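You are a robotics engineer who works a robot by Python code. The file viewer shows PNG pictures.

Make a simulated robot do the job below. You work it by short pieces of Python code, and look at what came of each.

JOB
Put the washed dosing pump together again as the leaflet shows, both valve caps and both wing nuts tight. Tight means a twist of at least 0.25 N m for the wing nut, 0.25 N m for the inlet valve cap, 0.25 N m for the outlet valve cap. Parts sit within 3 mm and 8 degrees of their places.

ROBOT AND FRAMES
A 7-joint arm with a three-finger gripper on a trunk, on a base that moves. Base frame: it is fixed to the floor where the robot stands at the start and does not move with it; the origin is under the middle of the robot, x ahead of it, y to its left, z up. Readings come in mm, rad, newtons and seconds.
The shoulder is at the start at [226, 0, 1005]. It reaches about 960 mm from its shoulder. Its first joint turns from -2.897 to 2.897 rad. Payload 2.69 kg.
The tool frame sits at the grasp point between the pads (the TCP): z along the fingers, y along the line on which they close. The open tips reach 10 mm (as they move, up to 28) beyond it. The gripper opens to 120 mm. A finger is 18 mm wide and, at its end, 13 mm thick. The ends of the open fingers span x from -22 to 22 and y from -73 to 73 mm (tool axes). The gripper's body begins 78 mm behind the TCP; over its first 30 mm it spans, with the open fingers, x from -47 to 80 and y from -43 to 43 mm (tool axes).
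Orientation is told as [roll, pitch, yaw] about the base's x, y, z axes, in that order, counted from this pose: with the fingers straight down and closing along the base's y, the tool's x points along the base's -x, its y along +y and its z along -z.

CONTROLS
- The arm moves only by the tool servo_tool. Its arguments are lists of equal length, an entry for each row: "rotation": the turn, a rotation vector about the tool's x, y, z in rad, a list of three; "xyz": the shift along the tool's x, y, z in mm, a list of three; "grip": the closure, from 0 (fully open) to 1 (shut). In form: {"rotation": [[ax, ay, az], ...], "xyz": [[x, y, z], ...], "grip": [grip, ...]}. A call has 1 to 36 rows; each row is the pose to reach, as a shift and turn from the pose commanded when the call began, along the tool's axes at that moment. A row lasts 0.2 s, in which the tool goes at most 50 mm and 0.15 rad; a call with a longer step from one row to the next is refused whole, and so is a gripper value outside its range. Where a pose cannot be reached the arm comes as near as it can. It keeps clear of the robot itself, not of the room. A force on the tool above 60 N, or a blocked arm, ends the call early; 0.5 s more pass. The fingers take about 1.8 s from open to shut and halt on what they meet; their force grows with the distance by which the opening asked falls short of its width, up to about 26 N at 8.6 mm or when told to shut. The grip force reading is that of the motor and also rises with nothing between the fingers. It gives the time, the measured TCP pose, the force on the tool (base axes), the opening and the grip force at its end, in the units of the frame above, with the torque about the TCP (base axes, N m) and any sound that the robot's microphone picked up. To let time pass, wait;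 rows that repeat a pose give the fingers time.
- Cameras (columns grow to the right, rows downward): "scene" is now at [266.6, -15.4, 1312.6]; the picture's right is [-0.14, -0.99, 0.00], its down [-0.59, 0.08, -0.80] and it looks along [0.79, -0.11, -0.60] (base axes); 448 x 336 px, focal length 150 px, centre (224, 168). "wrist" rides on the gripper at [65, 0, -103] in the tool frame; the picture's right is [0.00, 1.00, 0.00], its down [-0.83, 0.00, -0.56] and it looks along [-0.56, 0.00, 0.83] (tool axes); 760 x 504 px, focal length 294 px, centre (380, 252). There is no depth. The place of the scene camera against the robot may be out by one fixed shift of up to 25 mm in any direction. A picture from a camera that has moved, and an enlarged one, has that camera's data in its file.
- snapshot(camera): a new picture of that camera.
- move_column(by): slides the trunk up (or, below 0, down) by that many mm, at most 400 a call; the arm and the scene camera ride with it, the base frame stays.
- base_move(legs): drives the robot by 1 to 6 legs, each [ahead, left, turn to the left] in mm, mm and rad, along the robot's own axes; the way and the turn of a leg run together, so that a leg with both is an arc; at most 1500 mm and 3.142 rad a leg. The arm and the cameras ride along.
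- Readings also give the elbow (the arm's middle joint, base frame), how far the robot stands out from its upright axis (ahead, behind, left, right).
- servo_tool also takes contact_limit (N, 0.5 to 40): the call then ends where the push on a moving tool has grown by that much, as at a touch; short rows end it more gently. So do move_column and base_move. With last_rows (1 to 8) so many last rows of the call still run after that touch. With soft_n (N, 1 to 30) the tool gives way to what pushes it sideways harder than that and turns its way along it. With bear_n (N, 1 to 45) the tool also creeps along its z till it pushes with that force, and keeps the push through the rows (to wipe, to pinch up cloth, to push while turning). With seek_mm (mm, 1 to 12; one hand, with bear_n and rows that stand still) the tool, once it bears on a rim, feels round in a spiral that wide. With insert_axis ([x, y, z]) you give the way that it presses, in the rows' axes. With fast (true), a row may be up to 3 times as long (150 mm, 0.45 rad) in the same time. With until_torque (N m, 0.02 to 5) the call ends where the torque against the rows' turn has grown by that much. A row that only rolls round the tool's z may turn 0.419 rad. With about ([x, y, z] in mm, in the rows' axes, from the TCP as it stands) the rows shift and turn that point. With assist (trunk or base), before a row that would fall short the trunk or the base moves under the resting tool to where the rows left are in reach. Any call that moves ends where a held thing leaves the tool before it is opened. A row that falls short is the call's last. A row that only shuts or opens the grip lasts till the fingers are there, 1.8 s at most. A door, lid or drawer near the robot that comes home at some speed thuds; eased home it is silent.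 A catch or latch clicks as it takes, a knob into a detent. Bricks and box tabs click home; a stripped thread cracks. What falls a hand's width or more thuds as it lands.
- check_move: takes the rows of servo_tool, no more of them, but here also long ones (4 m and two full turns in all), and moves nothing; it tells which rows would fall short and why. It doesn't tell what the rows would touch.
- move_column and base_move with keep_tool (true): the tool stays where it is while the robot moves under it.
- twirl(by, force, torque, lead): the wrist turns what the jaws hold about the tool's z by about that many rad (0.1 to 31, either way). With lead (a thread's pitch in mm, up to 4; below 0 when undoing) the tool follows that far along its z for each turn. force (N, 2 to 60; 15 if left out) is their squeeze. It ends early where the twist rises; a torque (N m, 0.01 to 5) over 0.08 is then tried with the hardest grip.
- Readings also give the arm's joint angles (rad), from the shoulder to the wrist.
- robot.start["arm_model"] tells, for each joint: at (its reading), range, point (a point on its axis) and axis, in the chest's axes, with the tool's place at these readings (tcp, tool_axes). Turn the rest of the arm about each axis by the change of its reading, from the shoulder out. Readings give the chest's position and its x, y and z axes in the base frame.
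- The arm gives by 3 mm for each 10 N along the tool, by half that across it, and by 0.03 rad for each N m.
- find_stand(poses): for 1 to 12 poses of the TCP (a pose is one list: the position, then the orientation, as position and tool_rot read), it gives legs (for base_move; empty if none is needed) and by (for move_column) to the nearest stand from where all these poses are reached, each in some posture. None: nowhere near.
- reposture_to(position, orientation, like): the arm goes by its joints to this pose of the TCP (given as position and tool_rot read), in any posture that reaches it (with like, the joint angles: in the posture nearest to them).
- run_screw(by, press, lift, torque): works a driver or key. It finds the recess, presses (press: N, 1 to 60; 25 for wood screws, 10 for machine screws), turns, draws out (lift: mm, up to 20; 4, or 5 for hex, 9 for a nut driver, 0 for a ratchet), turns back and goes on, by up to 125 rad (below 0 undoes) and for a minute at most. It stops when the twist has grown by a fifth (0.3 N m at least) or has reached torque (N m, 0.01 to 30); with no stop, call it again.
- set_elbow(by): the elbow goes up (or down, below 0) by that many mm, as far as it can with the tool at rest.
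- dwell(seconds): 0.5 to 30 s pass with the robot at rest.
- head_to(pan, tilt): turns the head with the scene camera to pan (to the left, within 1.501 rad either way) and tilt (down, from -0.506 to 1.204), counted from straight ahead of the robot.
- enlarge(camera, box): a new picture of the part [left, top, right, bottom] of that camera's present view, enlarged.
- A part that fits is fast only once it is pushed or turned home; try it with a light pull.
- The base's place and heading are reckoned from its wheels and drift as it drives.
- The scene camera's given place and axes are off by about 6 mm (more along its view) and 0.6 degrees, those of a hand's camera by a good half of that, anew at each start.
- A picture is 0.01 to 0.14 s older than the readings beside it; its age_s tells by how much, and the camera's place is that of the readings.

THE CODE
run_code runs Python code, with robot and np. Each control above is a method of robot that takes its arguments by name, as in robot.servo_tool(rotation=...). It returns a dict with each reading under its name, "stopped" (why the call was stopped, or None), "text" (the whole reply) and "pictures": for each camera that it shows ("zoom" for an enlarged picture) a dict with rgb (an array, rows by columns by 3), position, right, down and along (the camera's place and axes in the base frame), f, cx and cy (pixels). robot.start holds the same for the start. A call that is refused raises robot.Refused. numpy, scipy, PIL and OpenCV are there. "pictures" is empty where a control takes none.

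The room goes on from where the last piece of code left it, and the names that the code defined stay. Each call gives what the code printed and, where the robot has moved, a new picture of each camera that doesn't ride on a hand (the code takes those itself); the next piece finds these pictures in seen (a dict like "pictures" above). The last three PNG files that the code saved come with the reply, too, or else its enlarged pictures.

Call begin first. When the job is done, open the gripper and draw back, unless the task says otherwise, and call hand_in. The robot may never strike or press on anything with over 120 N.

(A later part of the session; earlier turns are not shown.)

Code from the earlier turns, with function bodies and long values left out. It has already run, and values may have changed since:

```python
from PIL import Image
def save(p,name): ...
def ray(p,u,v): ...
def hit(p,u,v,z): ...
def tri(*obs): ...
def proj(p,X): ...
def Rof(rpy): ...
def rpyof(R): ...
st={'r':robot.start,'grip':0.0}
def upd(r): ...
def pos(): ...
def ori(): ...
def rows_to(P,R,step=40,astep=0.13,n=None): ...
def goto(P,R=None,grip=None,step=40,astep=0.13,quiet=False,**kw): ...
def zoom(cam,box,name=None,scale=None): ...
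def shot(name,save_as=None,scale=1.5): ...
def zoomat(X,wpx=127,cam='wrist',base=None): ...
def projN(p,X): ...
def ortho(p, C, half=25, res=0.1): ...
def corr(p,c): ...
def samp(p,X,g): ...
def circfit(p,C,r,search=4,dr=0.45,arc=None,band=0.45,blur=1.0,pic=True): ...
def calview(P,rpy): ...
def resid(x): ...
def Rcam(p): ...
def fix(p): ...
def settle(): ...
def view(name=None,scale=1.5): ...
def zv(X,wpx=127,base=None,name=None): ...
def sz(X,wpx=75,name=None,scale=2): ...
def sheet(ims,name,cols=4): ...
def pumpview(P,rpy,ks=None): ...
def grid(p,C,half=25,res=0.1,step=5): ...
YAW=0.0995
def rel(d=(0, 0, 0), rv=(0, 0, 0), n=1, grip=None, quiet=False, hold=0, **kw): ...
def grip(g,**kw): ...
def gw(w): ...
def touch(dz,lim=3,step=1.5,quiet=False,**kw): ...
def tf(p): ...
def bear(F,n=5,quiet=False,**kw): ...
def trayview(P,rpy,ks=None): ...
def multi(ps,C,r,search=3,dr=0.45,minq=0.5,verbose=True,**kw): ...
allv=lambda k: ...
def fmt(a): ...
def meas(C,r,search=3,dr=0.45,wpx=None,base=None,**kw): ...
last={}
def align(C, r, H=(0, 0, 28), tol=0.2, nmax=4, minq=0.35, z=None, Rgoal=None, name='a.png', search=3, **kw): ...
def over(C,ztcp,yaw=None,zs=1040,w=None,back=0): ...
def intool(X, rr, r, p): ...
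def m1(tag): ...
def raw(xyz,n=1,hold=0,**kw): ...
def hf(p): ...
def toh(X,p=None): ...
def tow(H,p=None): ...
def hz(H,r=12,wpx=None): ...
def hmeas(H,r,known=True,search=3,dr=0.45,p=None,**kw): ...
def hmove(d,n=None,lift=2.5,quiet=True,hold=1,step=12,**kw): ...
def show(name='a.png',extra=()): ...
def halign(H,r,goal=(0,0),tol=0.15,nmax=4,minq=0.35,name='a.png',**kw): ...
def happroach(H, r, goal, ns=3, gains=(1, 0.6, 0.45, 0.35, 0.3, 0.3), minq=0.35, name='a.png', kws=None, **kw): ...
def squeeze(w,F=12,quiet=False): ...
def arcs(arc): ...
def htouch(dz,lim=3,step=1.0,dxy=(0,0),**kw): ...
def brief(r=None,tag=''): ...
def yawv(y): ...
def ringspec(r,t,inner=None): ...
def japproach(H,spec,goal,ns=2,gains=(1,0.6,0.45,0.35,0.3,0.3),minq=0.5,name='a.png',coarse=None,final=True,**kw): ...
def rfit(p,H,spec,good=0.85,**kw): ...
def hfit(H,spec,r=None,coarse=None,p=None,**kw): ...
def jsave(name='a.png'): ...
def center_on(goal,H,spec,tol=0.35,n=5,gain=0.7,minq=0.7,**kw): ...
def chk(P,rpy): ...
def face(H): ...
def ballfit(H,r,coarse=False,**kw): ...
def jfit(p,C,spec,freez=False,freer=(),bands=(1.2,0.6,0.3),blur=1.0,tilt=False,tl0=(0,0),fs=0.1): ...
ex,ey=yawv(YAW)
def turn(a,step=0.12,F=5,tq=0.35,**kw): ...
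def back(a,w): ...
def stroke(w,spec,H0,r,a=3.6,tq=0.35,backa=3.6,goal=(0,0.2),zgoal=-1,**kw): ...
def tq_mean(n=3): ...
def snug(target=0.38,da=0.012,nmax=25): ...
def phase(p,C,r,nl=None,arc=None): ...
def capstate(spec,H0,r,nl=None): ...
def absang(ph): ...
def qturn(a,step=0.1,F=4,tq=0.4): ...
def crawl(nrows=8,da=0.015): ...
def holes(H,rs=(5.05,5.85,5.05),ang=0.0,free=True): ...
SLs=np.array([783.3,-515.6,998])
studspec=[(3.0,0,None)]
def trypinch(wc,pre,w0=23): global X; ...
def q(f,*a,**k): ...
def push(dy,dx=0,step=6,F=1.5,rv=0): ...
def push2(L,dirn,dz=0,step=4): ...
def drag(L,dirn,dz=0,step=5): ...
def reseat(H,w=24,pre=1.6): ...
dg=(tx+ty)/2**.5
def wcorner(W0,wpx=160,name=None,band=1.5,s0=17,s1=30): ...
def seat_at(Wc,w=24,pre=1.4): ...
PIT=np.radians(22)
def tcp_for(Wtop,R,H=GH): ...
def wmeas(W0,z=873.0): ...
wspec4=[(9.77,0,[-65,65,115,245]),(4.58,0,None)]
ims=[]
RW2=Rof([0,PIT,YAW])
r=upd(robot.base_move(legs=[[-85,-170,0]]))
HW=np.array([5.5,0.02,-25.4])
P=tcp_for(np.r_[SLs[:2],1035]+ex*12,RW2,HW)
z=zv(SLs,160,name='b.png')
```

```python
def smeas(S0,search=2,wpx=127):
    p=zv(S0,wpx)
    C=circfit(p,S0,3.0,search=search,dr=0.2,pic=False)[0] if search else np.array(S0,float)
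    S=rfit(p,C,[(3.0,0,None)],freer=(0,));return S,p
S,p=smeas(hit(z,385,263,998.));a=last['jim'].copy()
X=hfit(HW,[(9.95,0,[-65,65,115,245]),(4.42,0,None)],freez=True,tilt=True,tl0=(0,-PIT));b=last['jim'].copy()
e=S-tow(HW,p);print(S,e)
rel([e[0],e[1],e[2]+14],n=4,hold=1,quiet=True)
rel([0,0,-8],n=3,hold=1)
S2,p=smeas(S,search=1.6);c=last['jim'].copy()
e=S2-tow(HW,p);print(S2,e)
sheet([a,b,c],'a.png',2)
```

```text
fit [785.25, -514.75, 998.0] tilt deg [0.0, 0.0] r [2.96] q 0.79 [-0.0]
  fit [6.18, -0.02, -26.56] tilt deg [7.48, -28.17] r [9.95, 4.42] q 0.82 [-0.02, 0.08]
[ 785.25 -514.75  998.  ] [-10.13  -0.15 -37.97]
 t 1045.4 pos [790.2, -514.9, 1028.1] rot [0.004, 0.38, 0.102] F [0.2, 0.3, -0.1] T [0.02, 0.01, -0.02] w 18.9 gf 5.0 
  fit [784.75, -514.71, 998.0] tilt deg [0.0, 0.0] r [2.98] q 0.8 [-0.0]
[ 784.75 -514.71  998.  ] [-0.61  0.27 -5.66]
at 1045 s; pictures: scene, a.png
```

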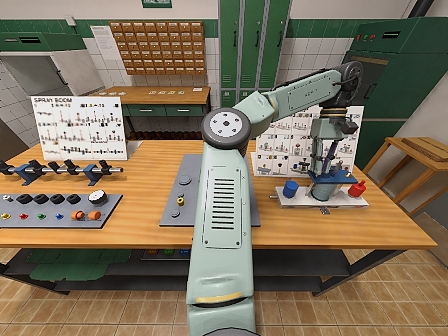

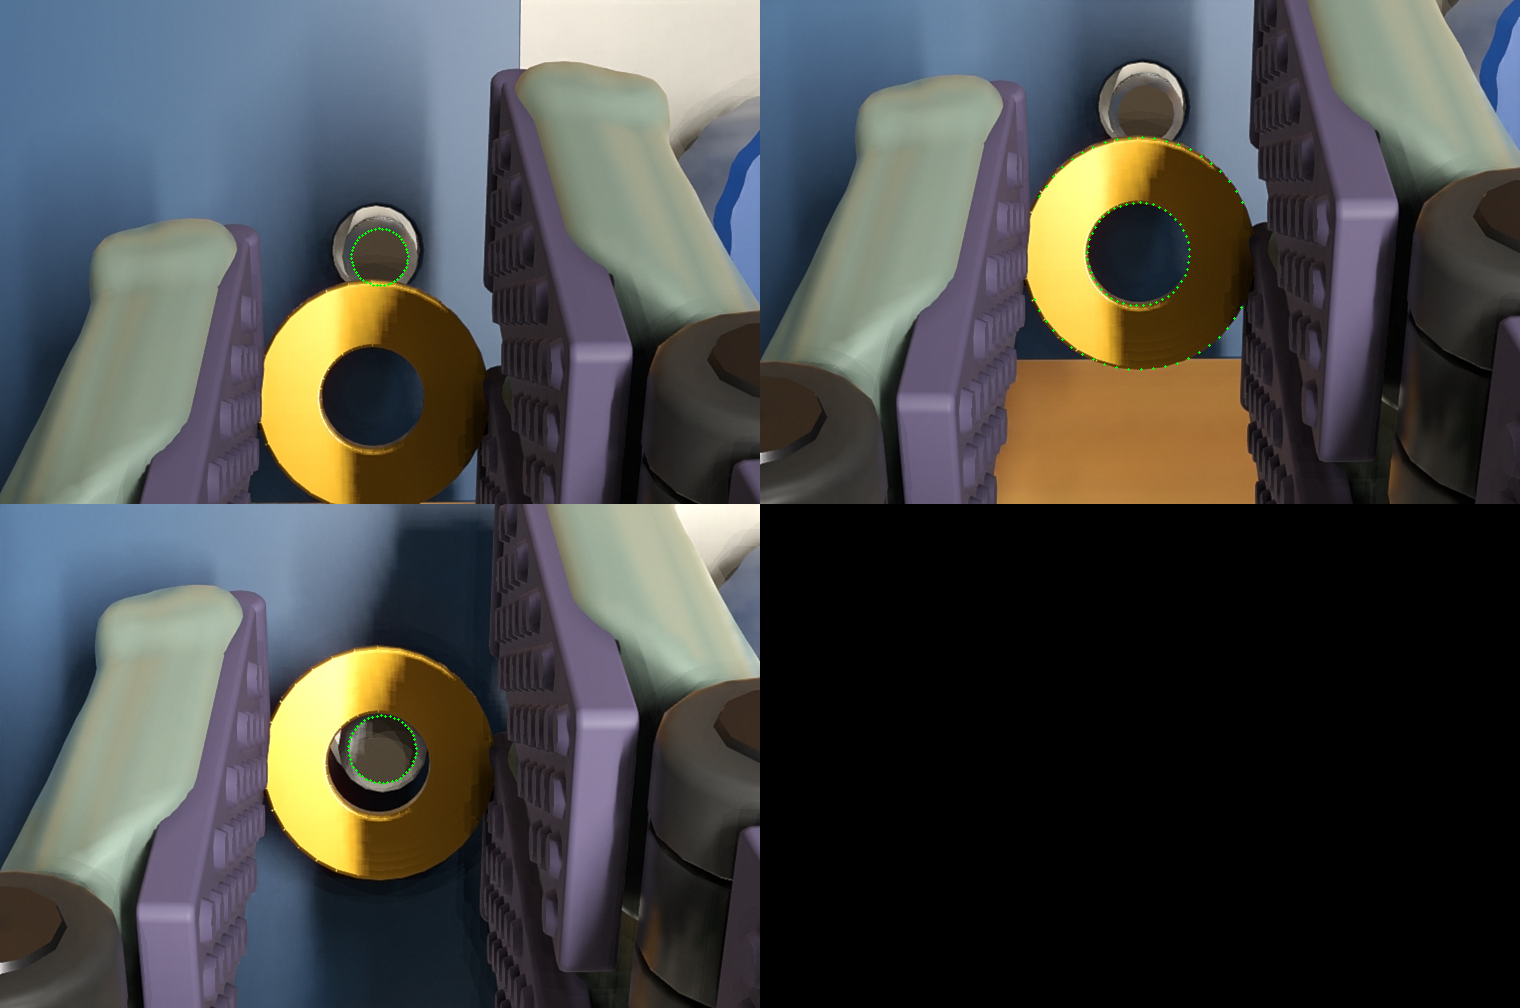

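```python
rel([e[0]*0.9,e[1]*0.9,-2.5],n=2,hold=1)
S3,p=smeas(S2,search=1.0);a=last['jim'].copy();e=S3-tow(HW,p);print(e)
r=rel([0,0,-13],n=16,contact_limit=2.0)
settle();brief()
print('washer top z',tow(HW))
p=hz(HW,12)
sheet([a,p['rgb']],'a.png',2)
```

```text
t 1046.1 pos [790.2, -514.5, 1027.1] rot [0.004, 0.38, 0.102] F [0.2, -0.2, -0.4] T [0.01, -0.01, 0.0] w 18.9 gf 4.7 
  fit [785.75, -515.13, 998.0] tilt deg [0.0, 0.0] r [2.97] q 0.95 [-0.0]
[-0.18 -0.78 -2.57]
 t 1049.4 pos [789.0, -514.5, 1018.0] rot [0.004, 0.378, 0.102] F [0.4, 0.1, 1.4] T [0.04, -0.01, -0.03] w 18.9 gf 5.0 STOP:stopped in row 14: the force on the tool changed by as much as was asked
 t 1049.9 pos [789.0, -514.5, 1018.0] rot [0.004, 0.378, 0.102] F [-0.3, 0.6, 1.3] T [0.02, 0.03, -0.03] w 18.9 gf 4.8 
    mean force: [0.19, 0.31, 1.55]
washer top z [ 784.75 -514.81  992.36]
at 1050 s; pictures: scene, a.png
```

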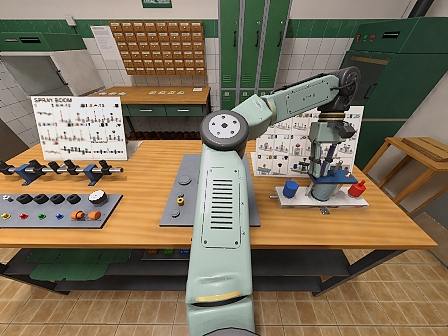

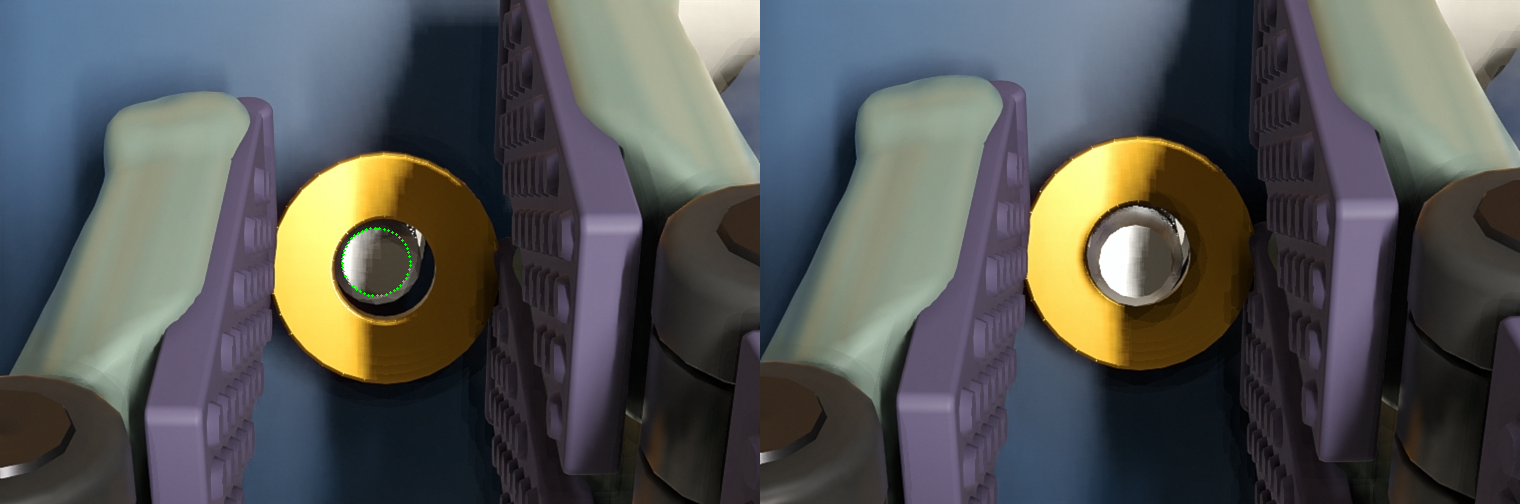

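```python
rel([0,0,1.2],n=1,hold=1,quiet=True)
grip(gw(27),n=3)
rel([0,0,45],n=4,hold=1)
SLs=np.array([785.2,-514.8,998.])
goto([SLs[0]-5,SLs[1],1085],[0,0,YAW],astep=0.08);settle()
p=view('a.png')
z=zv(SLs+[0,0,-10],127)
Wc=rfit(z,circfit(z,SLs+[0,0,-13],9.95,search=3,pic=False)[0],[(9.95,0,None)],freez=True,tilt=False)
s=sz(np.array([790,-567,990.]),75,'c.png')
Image.fromarray(last['jim']).save('b.png')
```

```text
t 1051.3 pos [790.7, -515.1, 1018.9] rot [0.002, 0.38, 0.102] F [-0.5, 0.4, 0.0] T [0.0, 0.0, 0.0] w 27.9 gf 0.2 
    mean force: [-0.35, -0.1, -0.23]
 t 1052.5 pos [789.2, -515.3, 1064.6] rot [0.001, 0.377, 0.101] F [0.1, -1.1, -0.3] T [0.0, 0.0, -0.02] w 27.1 gf 0.2 
 t 1053.8 pos [779.8, -512.4, 1084.8] rot [0.004, 0.001, 0.102] F [0.5, -0.2, -0.2] T [-0.02, -0.01, -0.03] w 27.1 gf 0.0 
  fit [784.97, -514.23, 986.02] tilt deg [0.0, 0.0] r [9.95] q 1.0 [-0.0]
at 1054 s; pictures: scene, a.png, c.png, b.png
```

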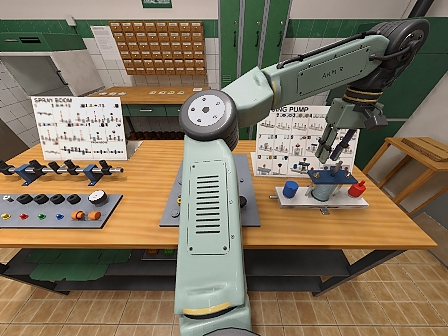

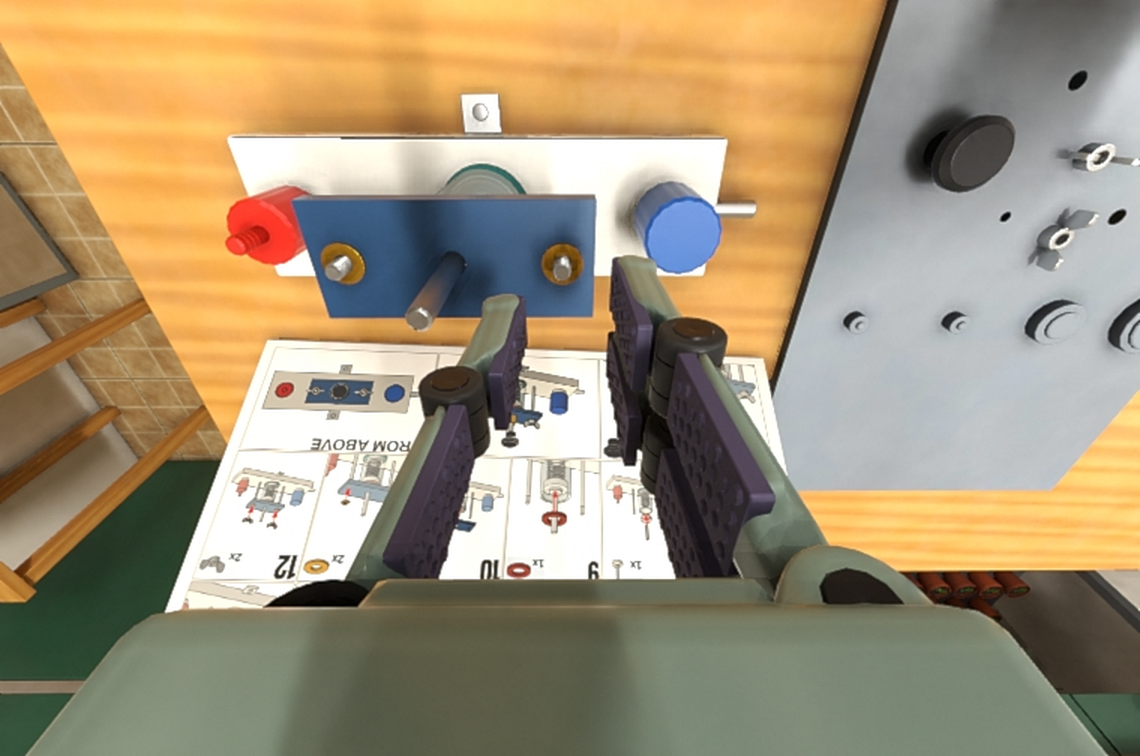

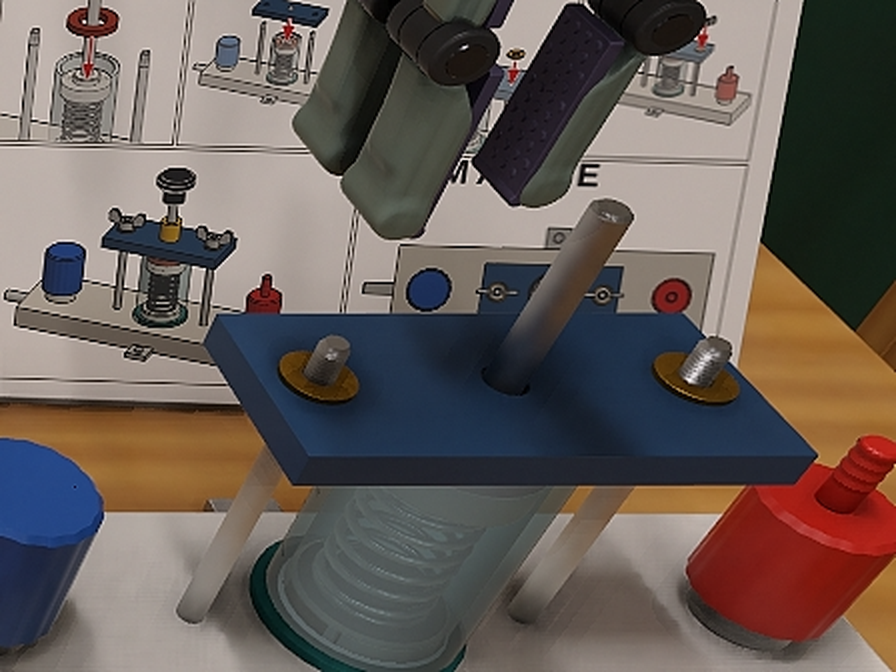

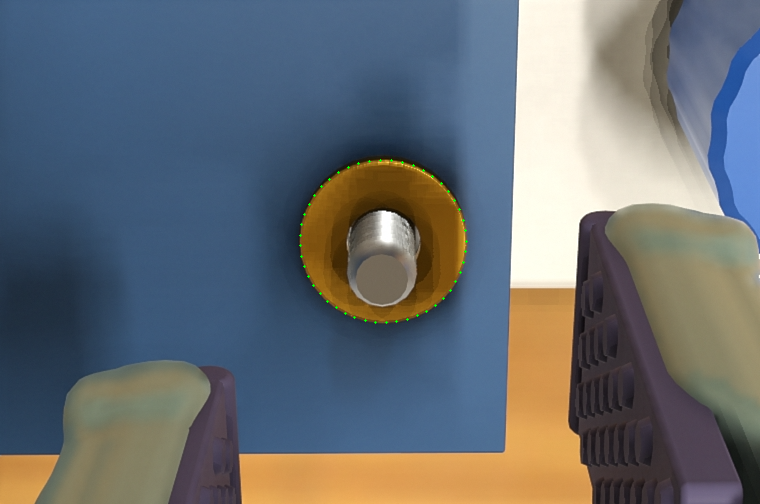

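```python
goto([740,-400,1085],[0,0,YAW],quiet=True)
goto([718,-175,1000],[0,0,YAW],quiet=True,grip=gw(55))
goto([718,-175,945],[0,0,YAW]);settle()
p=view('a.png')
N1=np.array([717.5,-174.5,882.]);N2=np.array([768.5,-162,882.])
z1=zv(N1,150);z2=zv(N2,150)
s=sz((N1+N2)/2,60,'c.png')
sheet([z1['rgb'],z2['rgb']],'b.png',2)
```

```text
t 1058.0 pos [717.4, -175.7, 945.4] rot [0.003, -0.001, 0.099] F [-0.2, -0.3, -0.1] T [0.03, 0.02, -0.03] w 54.3 gf 0.0
at 1058 s; pictures: scene, a.png, c.png, b.png
```

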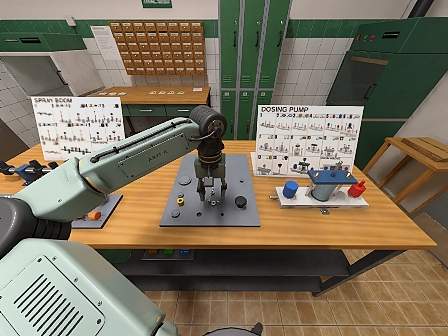

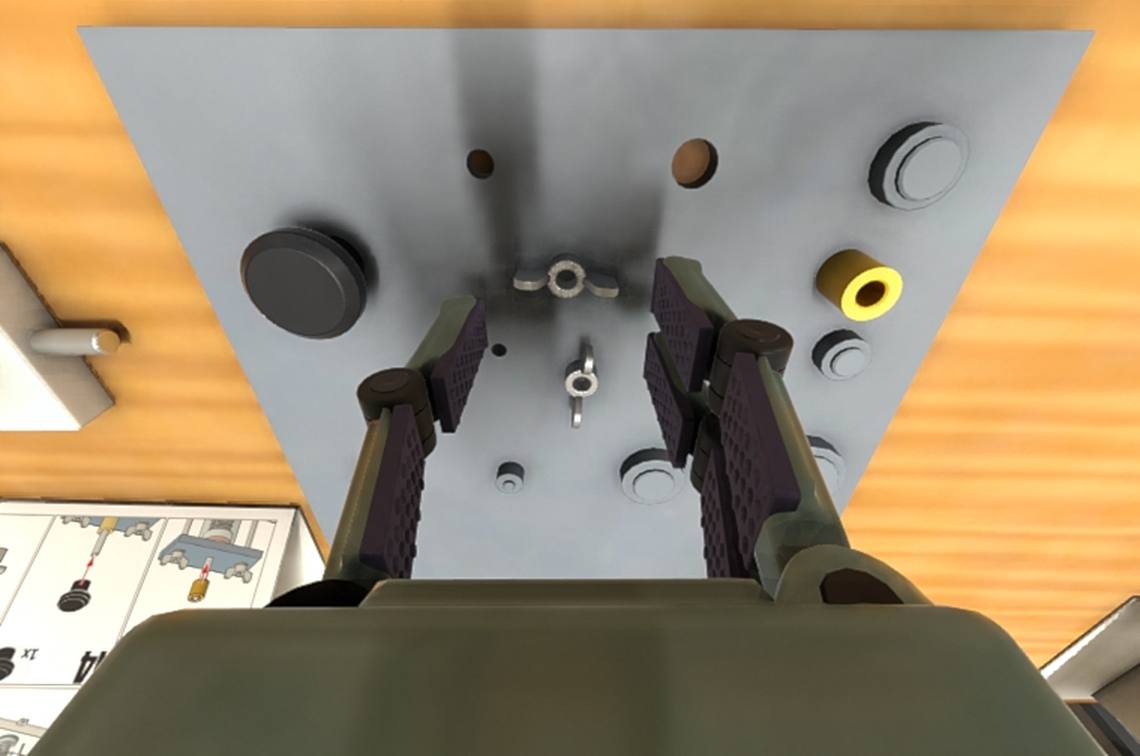

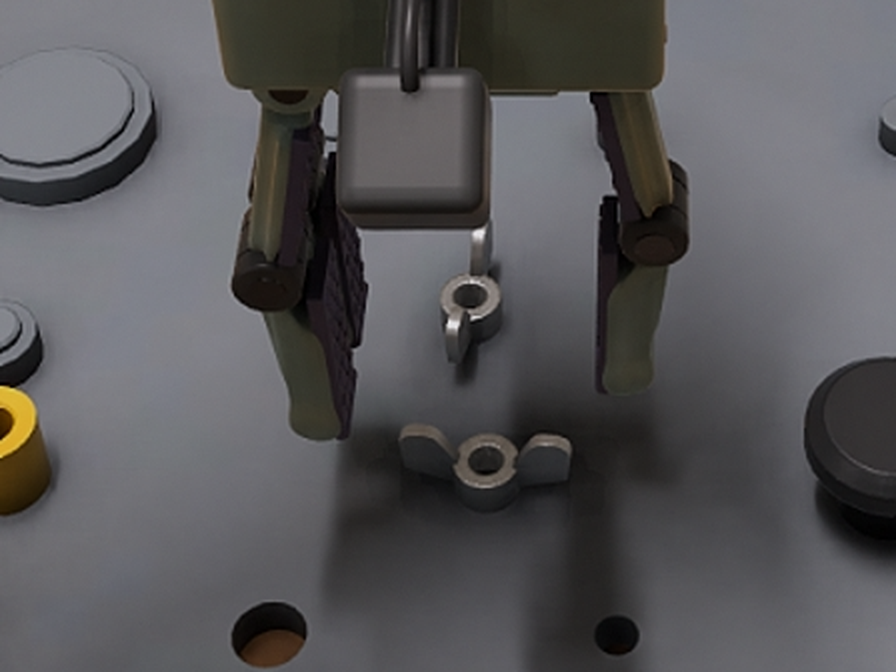

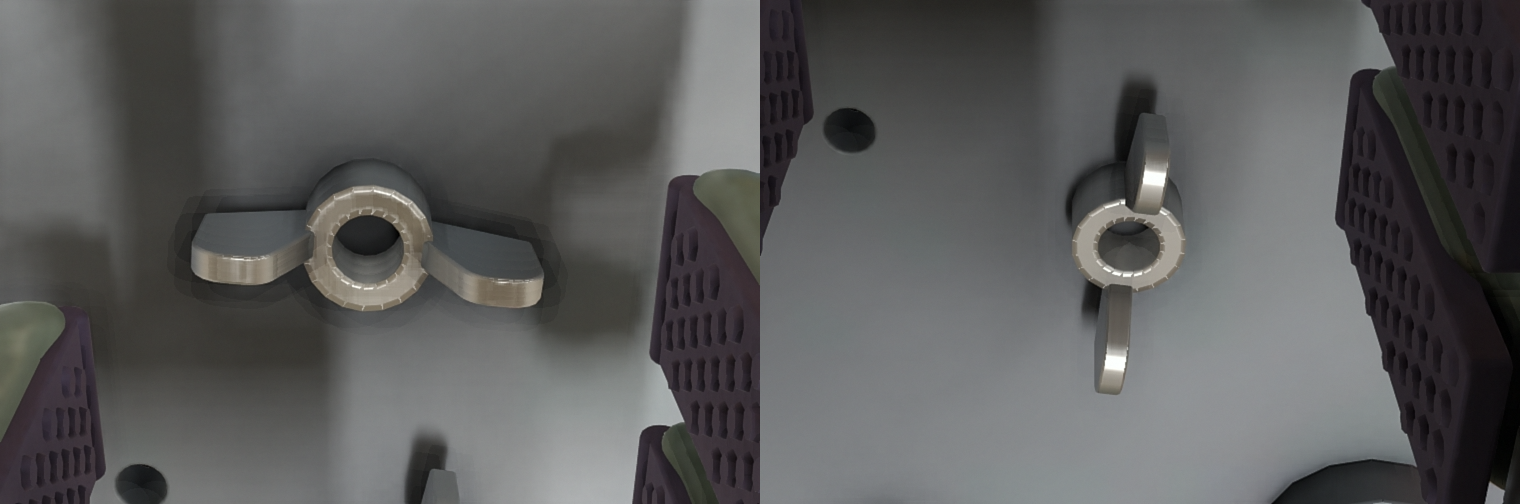

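```python
ph=hf(p)
def hitx(p,u,v,x):
    o,d=ray(p,u,v); return o+d*(x-o[0])/d[0]
print('single knuckle cap',hitx(ph,393/1.5,383/1.5,-10.5),hitx(ph,358/1.5,390/1.5,-10.5))
print('double knuckle cap',hitx(ph,753/1.5,335/1.5,-23.5),hitx(ph,792/1.5,342/1.5,-23.5))
print('double base',hitx(ph,850/1.5,560/1.5,-23.5),'single base',hitx(ph,322/1.5,580/1.5,-10.5))
goto([718,-175,945],[0,0,YAW+np.pi/2],astep=0.14);settle()
z1b=zv(N1,150);z2b=zv(N2,150)
sheet([z1b['rgb'],z2b['rgb']],'a.png',2)
for nm,za,zb,N in (('n1',z1,z1b,N1),('n2',z2,z2b,N2)):
    for zt in (879,881,883):
        A=circfit(za,np.r_[N[:2],zt],8,search=4,dr=0.8,pic=False);B=circfit(zb,np.r_[N[:2],zt],8,search=4,dr=0.8,pic=False)
        print(nm,zt,fmt(A[0]),round(A[1],2),round(A[2],2),fmt(B[0]),round(B[1],2),round(B[2],2))
```

```text
(ps, C, r, search=3, dr=0.45, minq=0.5, verbose=True, **kw)
single knuckle cap [-10.5  -39.51  24.17] [-10.5  -46.33  26.91]
double knuckle cap [-23.5   38.71  25.37] [-23.5   45.61  28.36]
double base [-23.5   31.11  77.65] single base [-10.5  -33.6   71.82]
 t 1061.2 pos [717.9, -173.0, 944.7] rot [0.006, 0.002, 1.671] F [0.1, -0.4, 0.5] T [-0.02, 0.04, 0.0] w 54.3 gf 0.1 
n1 879 [718.43, -175.6, 879.0] 8.04 0.77 [716.55, -174.11, 879.0] 8.03 0.9
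n1 881 [717.66, -175.68, 881.0] 7.95 0.77 [716.65, -174.87, 881.0] 7.94 0.9
n1 883 [716.88, -175.77, 883.0] 7.86 0.76 [716.75, -175.63, 883.0] 7.84 0.89
n2 879 [769.69, -163.23, 879.0] 7.5 0.61 [767.74, -161.81, 879.0] 7.43 0.5
n2 881 [768.31, -163.46, 881.0] 7.42 0.61 [767.25, -162.71, 881.0] 7.35 0.51
n2 883 [766.95, -163.69, 883.0] 7.34 0.61 [766.76, -163.62, 883.0] 7.26 0.51
at 1062 s; pictures: scene, a.png
```

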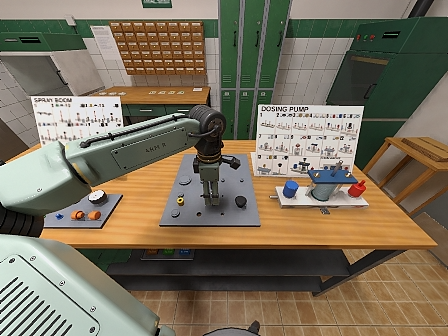

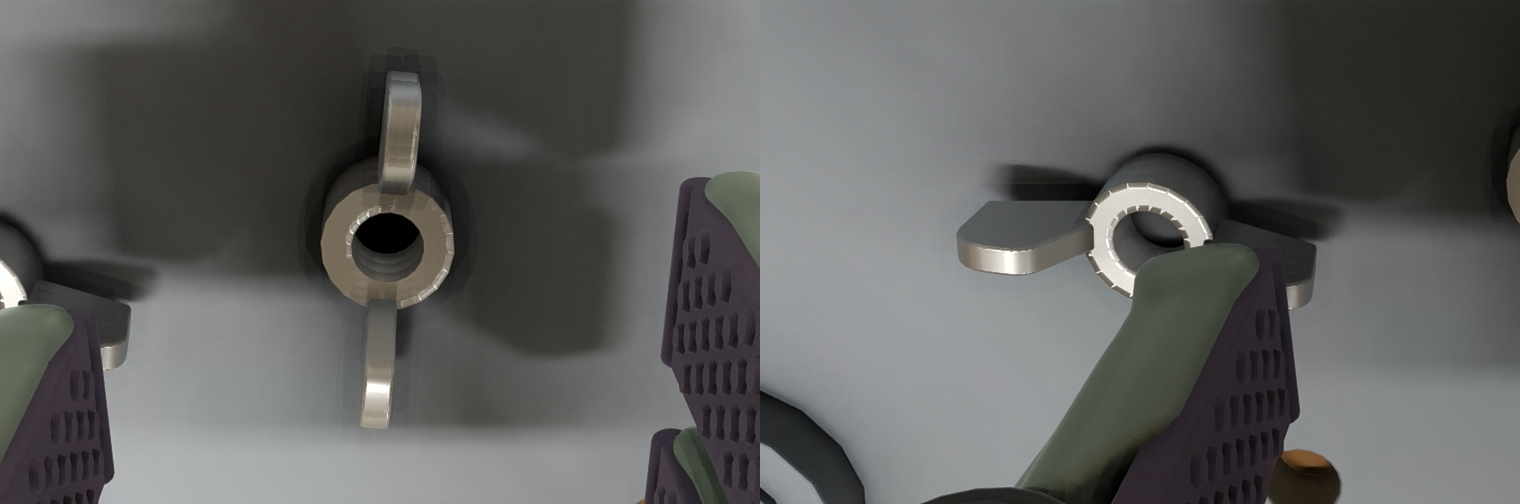

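```python
A=hit(z1b,403,140,893);B=hit(z1b,377,392,893);print(A,B,(A+B)/2)
wa=np.arctan2(*(B-A)[[1,0]]);print(np.degrees(wa))
N1=np.array([716.8,-175.7,883.2])
X=hfit(toh(N1),[(7.88,0,[25,155,205,335]),(4.4,0,None)],freer=(0,1));a=last['jim'].copy()
nspec=[(7.88,0,[25,155,205,335]),(float(last['rs'][1]),0,None)]
grip(gw(26),n=2,quiet=True)
goto([N1[0],N1[1],930],[0,0,wa]);settle()
X=japproach(toh(N1),nspec,[0,0.4,-18.5],ns=2,freez=False,name=None,minq=0.4)
sheet([a,last['jim']],'a.png',2)
```

```text
[ 716.79 -191.55  893.  ] [ 716.73 -161.67  893.  ] [ 716.76 -176.61  893.  ]
90.11458963921551
  fit [-2.32, 0.73, -61.41] tilt deg [0.0, 0.0] r [7.83, 4.27] q 1.0 [-0.0, -0.0]
 t 1063.3 pos [717.3, -175.9, 930.5] rot [-0.007, -0.001, 1.572] F [0.0, 0.3, 0.3] T [0.01, -0.02, -0.02] w 26.7 gf 0.1 
  fit [0.24, 0.39, -47.59] tilt deg [0.0, 0.0] r [7.88, 4.27] q 0.99 [-0.03, 0.02]
  fit [0.08, 0.62, -33.05] tilt deg [0.0, 0.0] r [7.88, 4.27] q 0.98 [-0.03, 0.02]
  fit [-0.2, 0.39, -18.5] tilt deg [0.0, 0.0] r [7.88, 4.27] q 0.98 [-0.05, 0.0]
  world [716.88, -175.86, 882.64] tcp [717.6, -175.3, 901.3]
at 1065 s; pictures: scene, a.png
```

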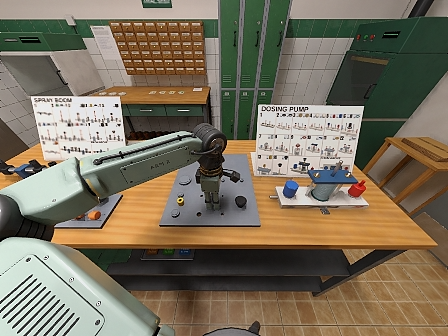

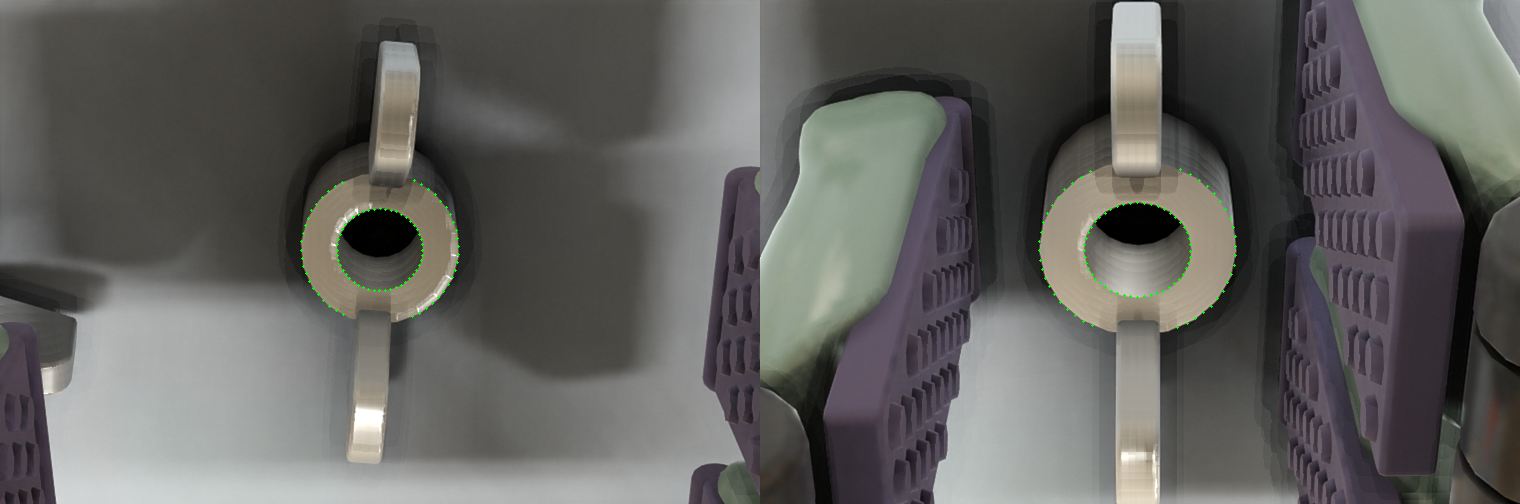

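```python
nspec=[(7.83,0,[25,155,205,335]),(4.27,0,None)]
hmove([0,0,0.8],lift=0)
squeeze(14.5,16)
nspec2=[(7.83,0,[22,60,120,158,202,240,300,338]),(4.27,0,None)]
X=hfit([0,0.5,-19.3],nspec2,freez=True);a=last['jim'].copy()
hmove([0,0,25],quiet=False)
X=hfit(X,nspec2,freez=True,tilt=True)
HN=X.copy()
sheet([a,last['jim']],'a.png',2)
s=sz(tow([0,0,-20]),40,'b.png')
```

```text
t 1066.6 pos [717.2, -175.4, 903.0] rot [-0.008, -0.001, 1.575] F [0.3, 0.1, 0.2] T [-0.01, 0.04, -0.01] w 15.0 gf 12.8 
    mean force: [-0.01, 0.06, 0.15]
  fit [-0.19, 0.66, -19.67] tilt deg [0.0, 0.0] r [7.83, 4.27] q 0.95 [0.0, 0.0]
 t 1067.6 pos [718.4, -175.8, 928.0] rot [-0.008, 0.001, 1.575] F [-0.7, -0.1, 0.5] T [-0.02, 0.0, 0.05] w 15.0 gf 12.9 
  fit [-0.41, 0.66, -19.28] tilt deg [0.77, 0.52] r [7.83, 4.27] q 0.94 [-0.02, 0.02]
at 1068 s; pictures: scene, a.png, b.png
```

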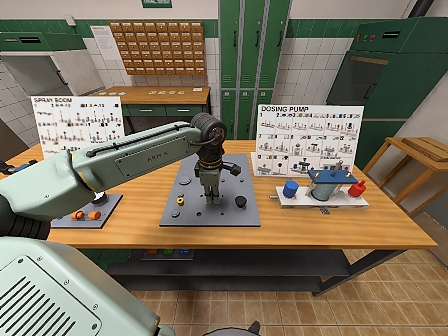

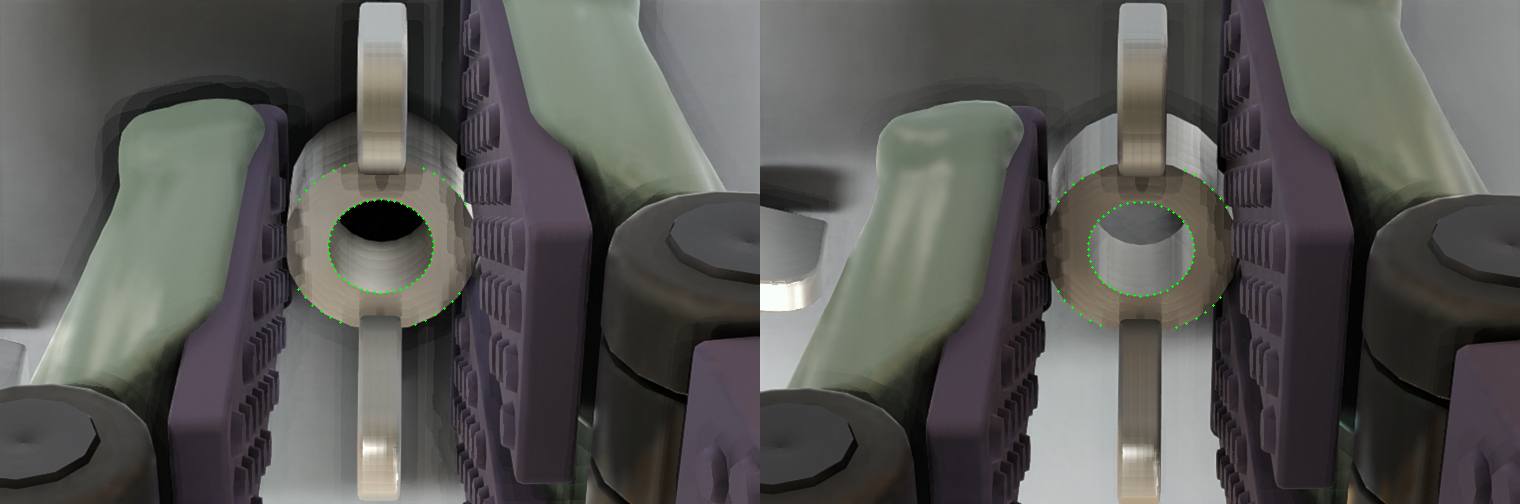

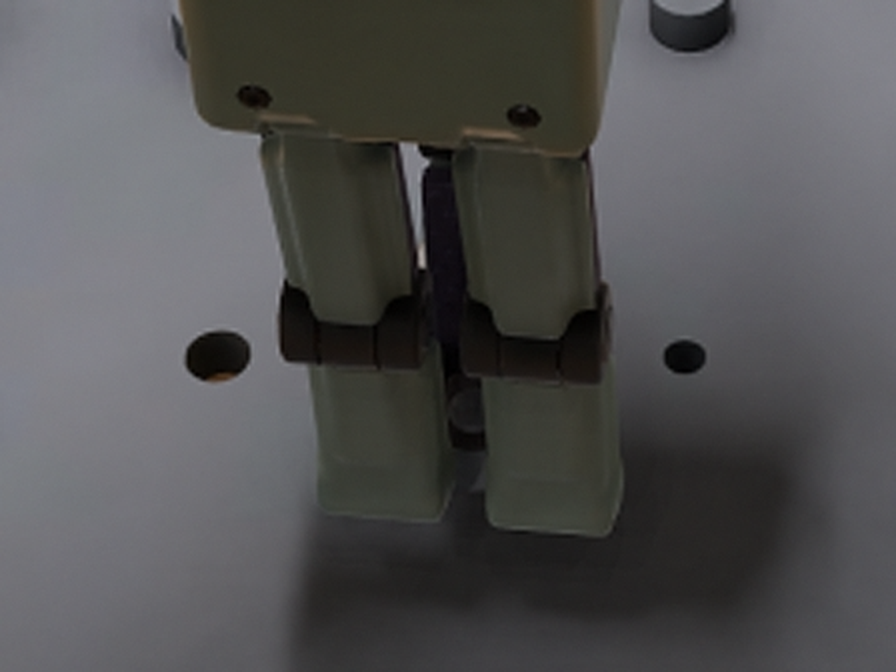

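```python
HN=np.array([-0.3,0.66,-19.5])
YN=YAW+1.2
SRs=SLs-ey*104
goto([720,-300,1000],[0,0,YN],quiet=True)
goto([720,-450,1092],[0,0,YN],quiet=True)
goto([740,-600,1092],[0,0,YN],quiet=True)
P=SRs+yawv(YN)[0]*12 if np.ndim(yawv(YN))==2 else SRs+yawv(YN)*12
print(yawv(YN),P)
goto([P[0],P[1],1075],[0,0,YN]);settle();print([l for l in st['r']['text'].split('\n') if 'joint' in l])
view('a.png')
X=hfit(toh(SRs),studspec,coarse=(3.0,0),freer=(0,));print(last['W'])
Image.fromarray(last['jim']).save('b.png')
```

```text
(array([0.27, 0.96, 0.  ]), array([-0.96,  0.27,  0.  ])) [ 798.75 -606.72  998.  ]
 t 1072.9 pos [798.2, -607.7, 1074.3] rot [-0.001, 0.0, 1.294] F [-0.4, 0.0, -0.5] T [-0.01, -0.02, 0.0] w 15.0 gf 13.1 
['joint angles: [0.106, 2.033, 1.447, 1.145, -1.957, -1.861, -2.532]']
  fit [-11.08, 0.28, -76.49] tilt deg [0.0, 0.0] r [3.09] q 0.81 [-0.0]
[ 795.4  -618.24  998.  ]
at 1073 s; pictures: scene, a.png, b.png
```

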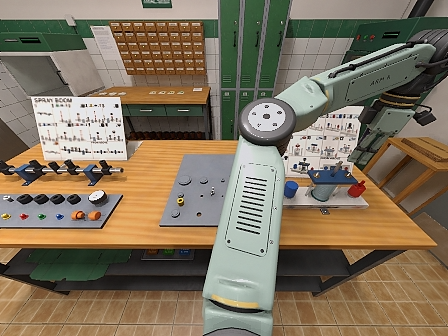

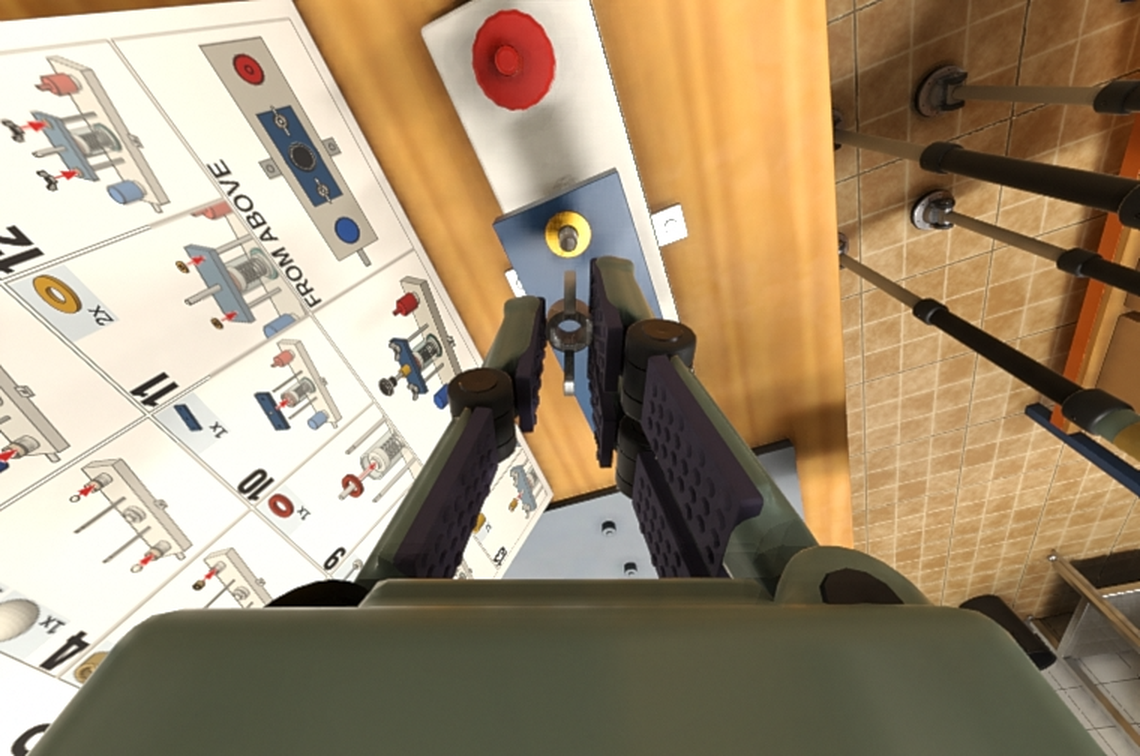

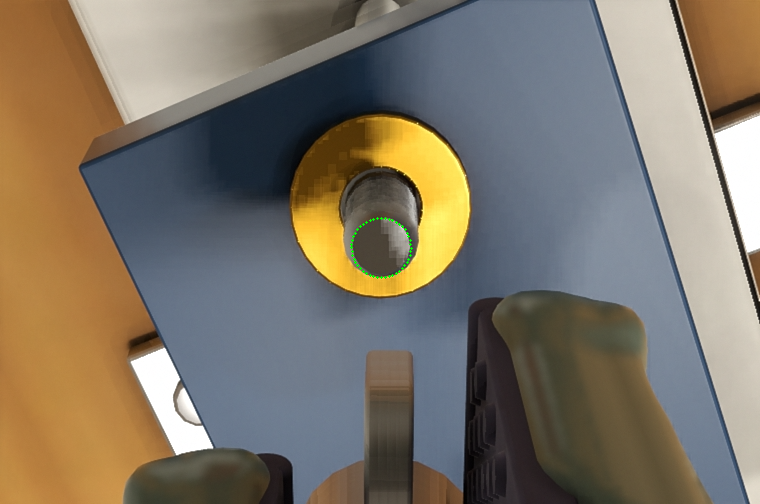

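```python
p=last['p'];Xs=X.copy()
Xw=hfit(Xs+[0,0,-12.5],[(9.95,0,[-70,70,110,250])],p=p,coarse=(9.95,0),freez=True);print(last['W'])
Xs=hfit(np.r_[Xs[:2],Xw[2]+12.6],studspec,p=p,coarse=(3.0,0),freer=(0,));print(last['W'],Xw-Xs)
offw=Xw-Xs
goal=np.array([HN[0],HN[1],-35.])
d=Xs-goal
hmove([d[0],d[1],d[2]+14],lift=0)
hmove([0,0,-14],lift=0,step=5,quiet=False)
Xw2=hfit(goal+offw,[(9.95,0,[105,165,195,255])],p=hz([0,0,-35],12),freez=False);print(Xw2-offw-goal)
Image.fromarray(last['jim']).save('a.png')
s=sz(SRs,50,'b.png')
```

```text
fit [-11.09, 0.16, -90.96] tilt deg [0.0, 0.0] r [9.95] q 0.9 [0.0]
[ 795.51 -618.26  983.53]
  fit [-10.51, 0.28, -78.36] tilt deg [0.0, 0.0] r [3.12] q 0.81 [-0.0]
[ 795.55 -617.69  996.13] [ -0.58  -0.12 -12.6 ]
 t 1075.2 pos [794.8, -618.4, 1031.7] rot [-0.001, 0.0, 1.294] F [-0.7, -0.8, 0.5] T [0.03, 0.02, -0.01] w 15.0 gf 13.2 
  fit [-0.23, -0.14, -47.6] tilt deg [0.0, 0.0] r [9.95] q 0.82 [0.0]
[ 0.65 -0.67  0.  ]
at 1075 s; pictures: scene, a.png, b.png
```

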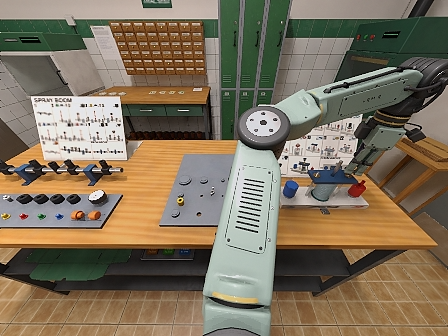

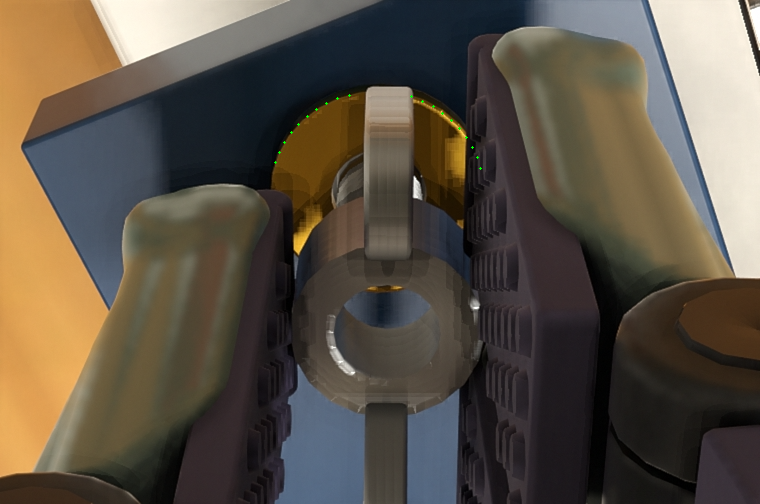

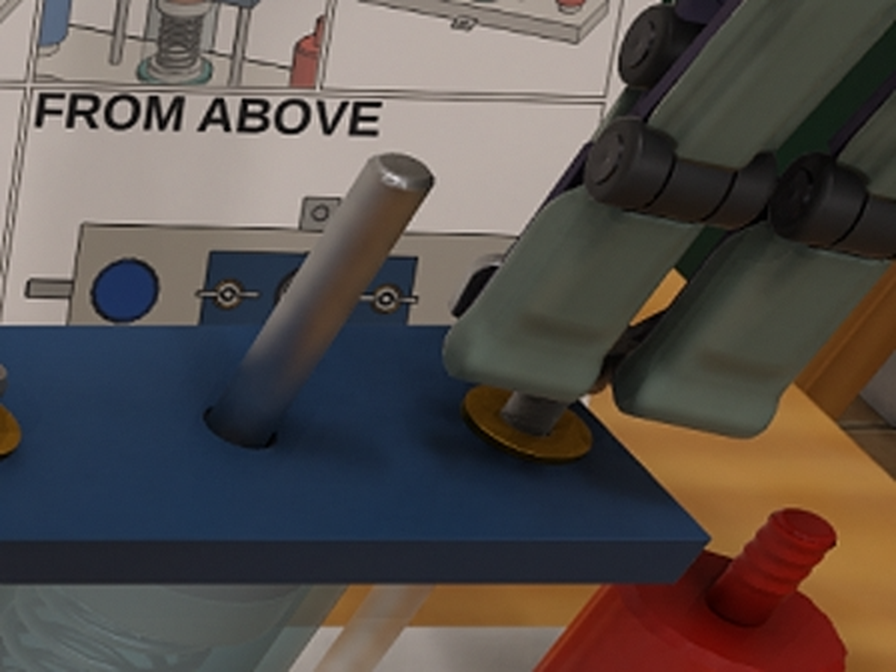

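```python
hmove([0.2,-0.65,0])
Xw2=hfit(goal+offw+[0,0,1.5],[(9.95,0,[105,165,195,255])],p=hz([0,0,-35],12),freez=False);print(Xw2-offw-goal)
htouch(10,2.5,step=0.7)
bear(3,n=5)
Xw3=hfit([-0.8,0.5,-41],[(9.95,0,[110,165,195,240])],p=hz([0,0,-30],12),freez=False);print(last['W'])
Image.fromarray(last['jim']).save('a.png')
s=sz(SRs,50,'b.png')
```

```text
fit [-1.19, 0.69, -46.1] tilt deg [0.0, 0.0] r [9.95] q 0.9 [-0.0]
[-0.31  0.15  1.5 ]
 t 1078.0 pos [796.2, -618.4, 1027.9] rot [-0.001, 0.0, 1.294] F [0.3, -0.4, 0.8] T [-0.03, 0.02, 0.0] w 14.4 gf 12.7 STOP:stopped in row 7: the force on the tool changed by as much as was asked
 t 1079.2 pos [796.6, -617.9, 1026.3] rot [-0.003, 0.0, 1.294] F [-0.3, -1.0, 0.2] T [-0.06, -0.03, 0.03] w 14.4 gf 12.5 
    mean force: [0.09, -1.01, 1.64]
  fit [-0.59, 0.23, -41.0] tilt deg [0.0, 0.0] r [9.95] q 0.82 [0.0]
[ 796.06 -619.01  985.27]
at 1079 s; pictures: scene, a.png, b.png
```

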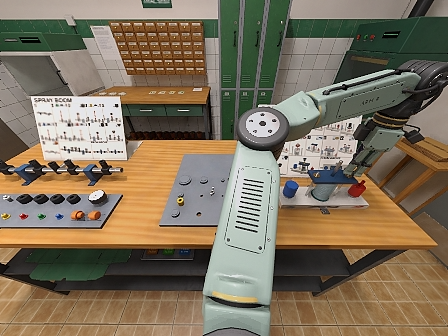

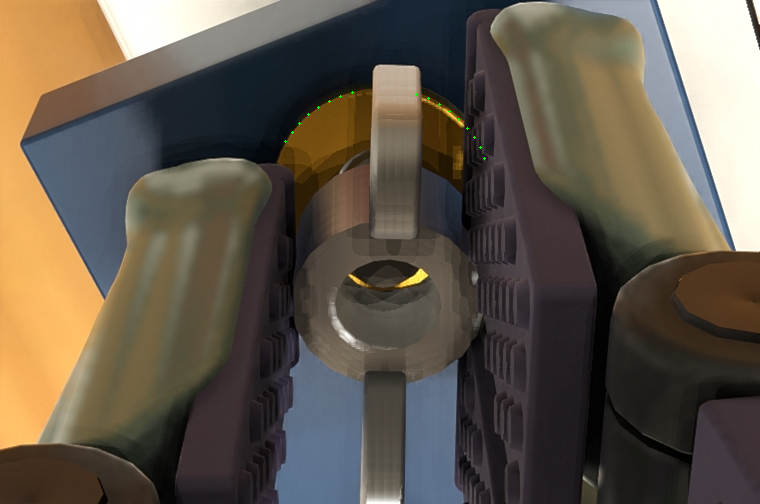

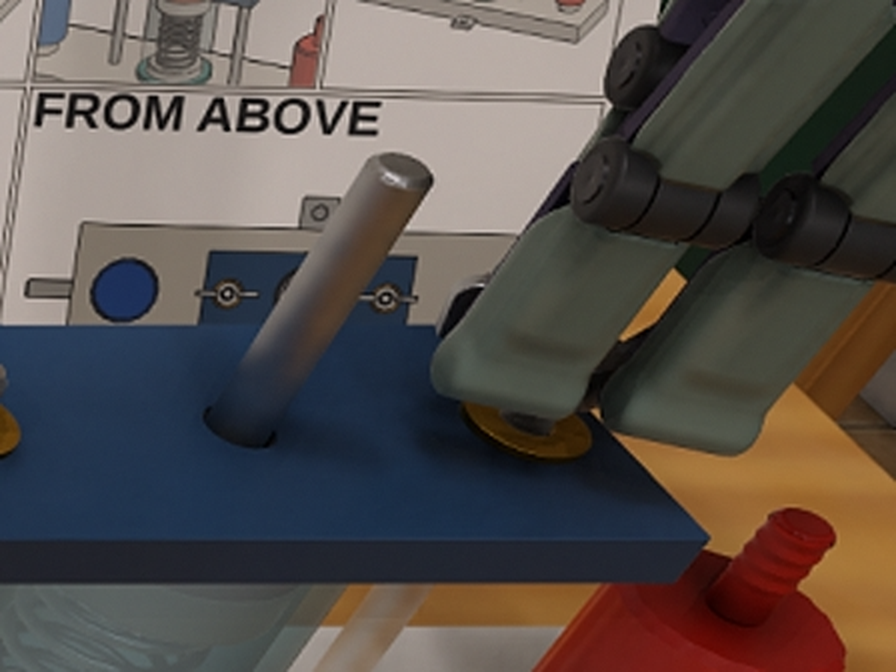

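```python
def j7(): 
    return [float(v) for v in [l for l in st['r']['text'].split('\n') if l.startswith('joint angles')][0].split('[')[1].split(']')[0].split(',')][6]
tot=0;ims=[]
for i in range(4):
    a,s=qturn(1.25,step=0.1,F=3,tq=0.2);tot+=a;print('  j7',j7(),'tot',round(tot,2))
    ims.append(hz([0,0,-28],12)['rgb'])
    if s: break
sheet(ims,'a.png',2)
```

```text
t 1082.2 pos [796.4, -618.9, 1021.1] rot [-0.002, 0.001, 0.052] F [0.5, -6.8, 3.2] T [-0.21, 0.0, 0.0] w 14.4 gf 13.0 
  j7 -1.37 tot 1.24
 t 1085.2 pos [795.2, -619.0, 1021.6] rot [-0.004, 0.003, -1.202] F [-0.1, -4.1, 2.2] T [-0.12, 0.01, 0.01] w 14.4 gf 12.6 
  j7 -0.131 tot 2.5
 t 1088.2 pos [796.5, -618.3, 1019.8] rot [0.0, -0.006, -2.447] F [-1.5, -3.6, 1.8] T [-0.09, 0.03, 0.05] w 14.9 gf 13.1 
  j7 1.108 tot 3.74
 t 1091.2 pos [795.3, -618.4, 1019.4] rot [0.003, -0.001, 2.58] F [0.3, -4.0, 2.5] T [-0.08, 0.01, 0.06] w 14.9 gf 12.6 
  j7 2.363 tot 5.0
at 1091 s; pictures: scene, a.png
```

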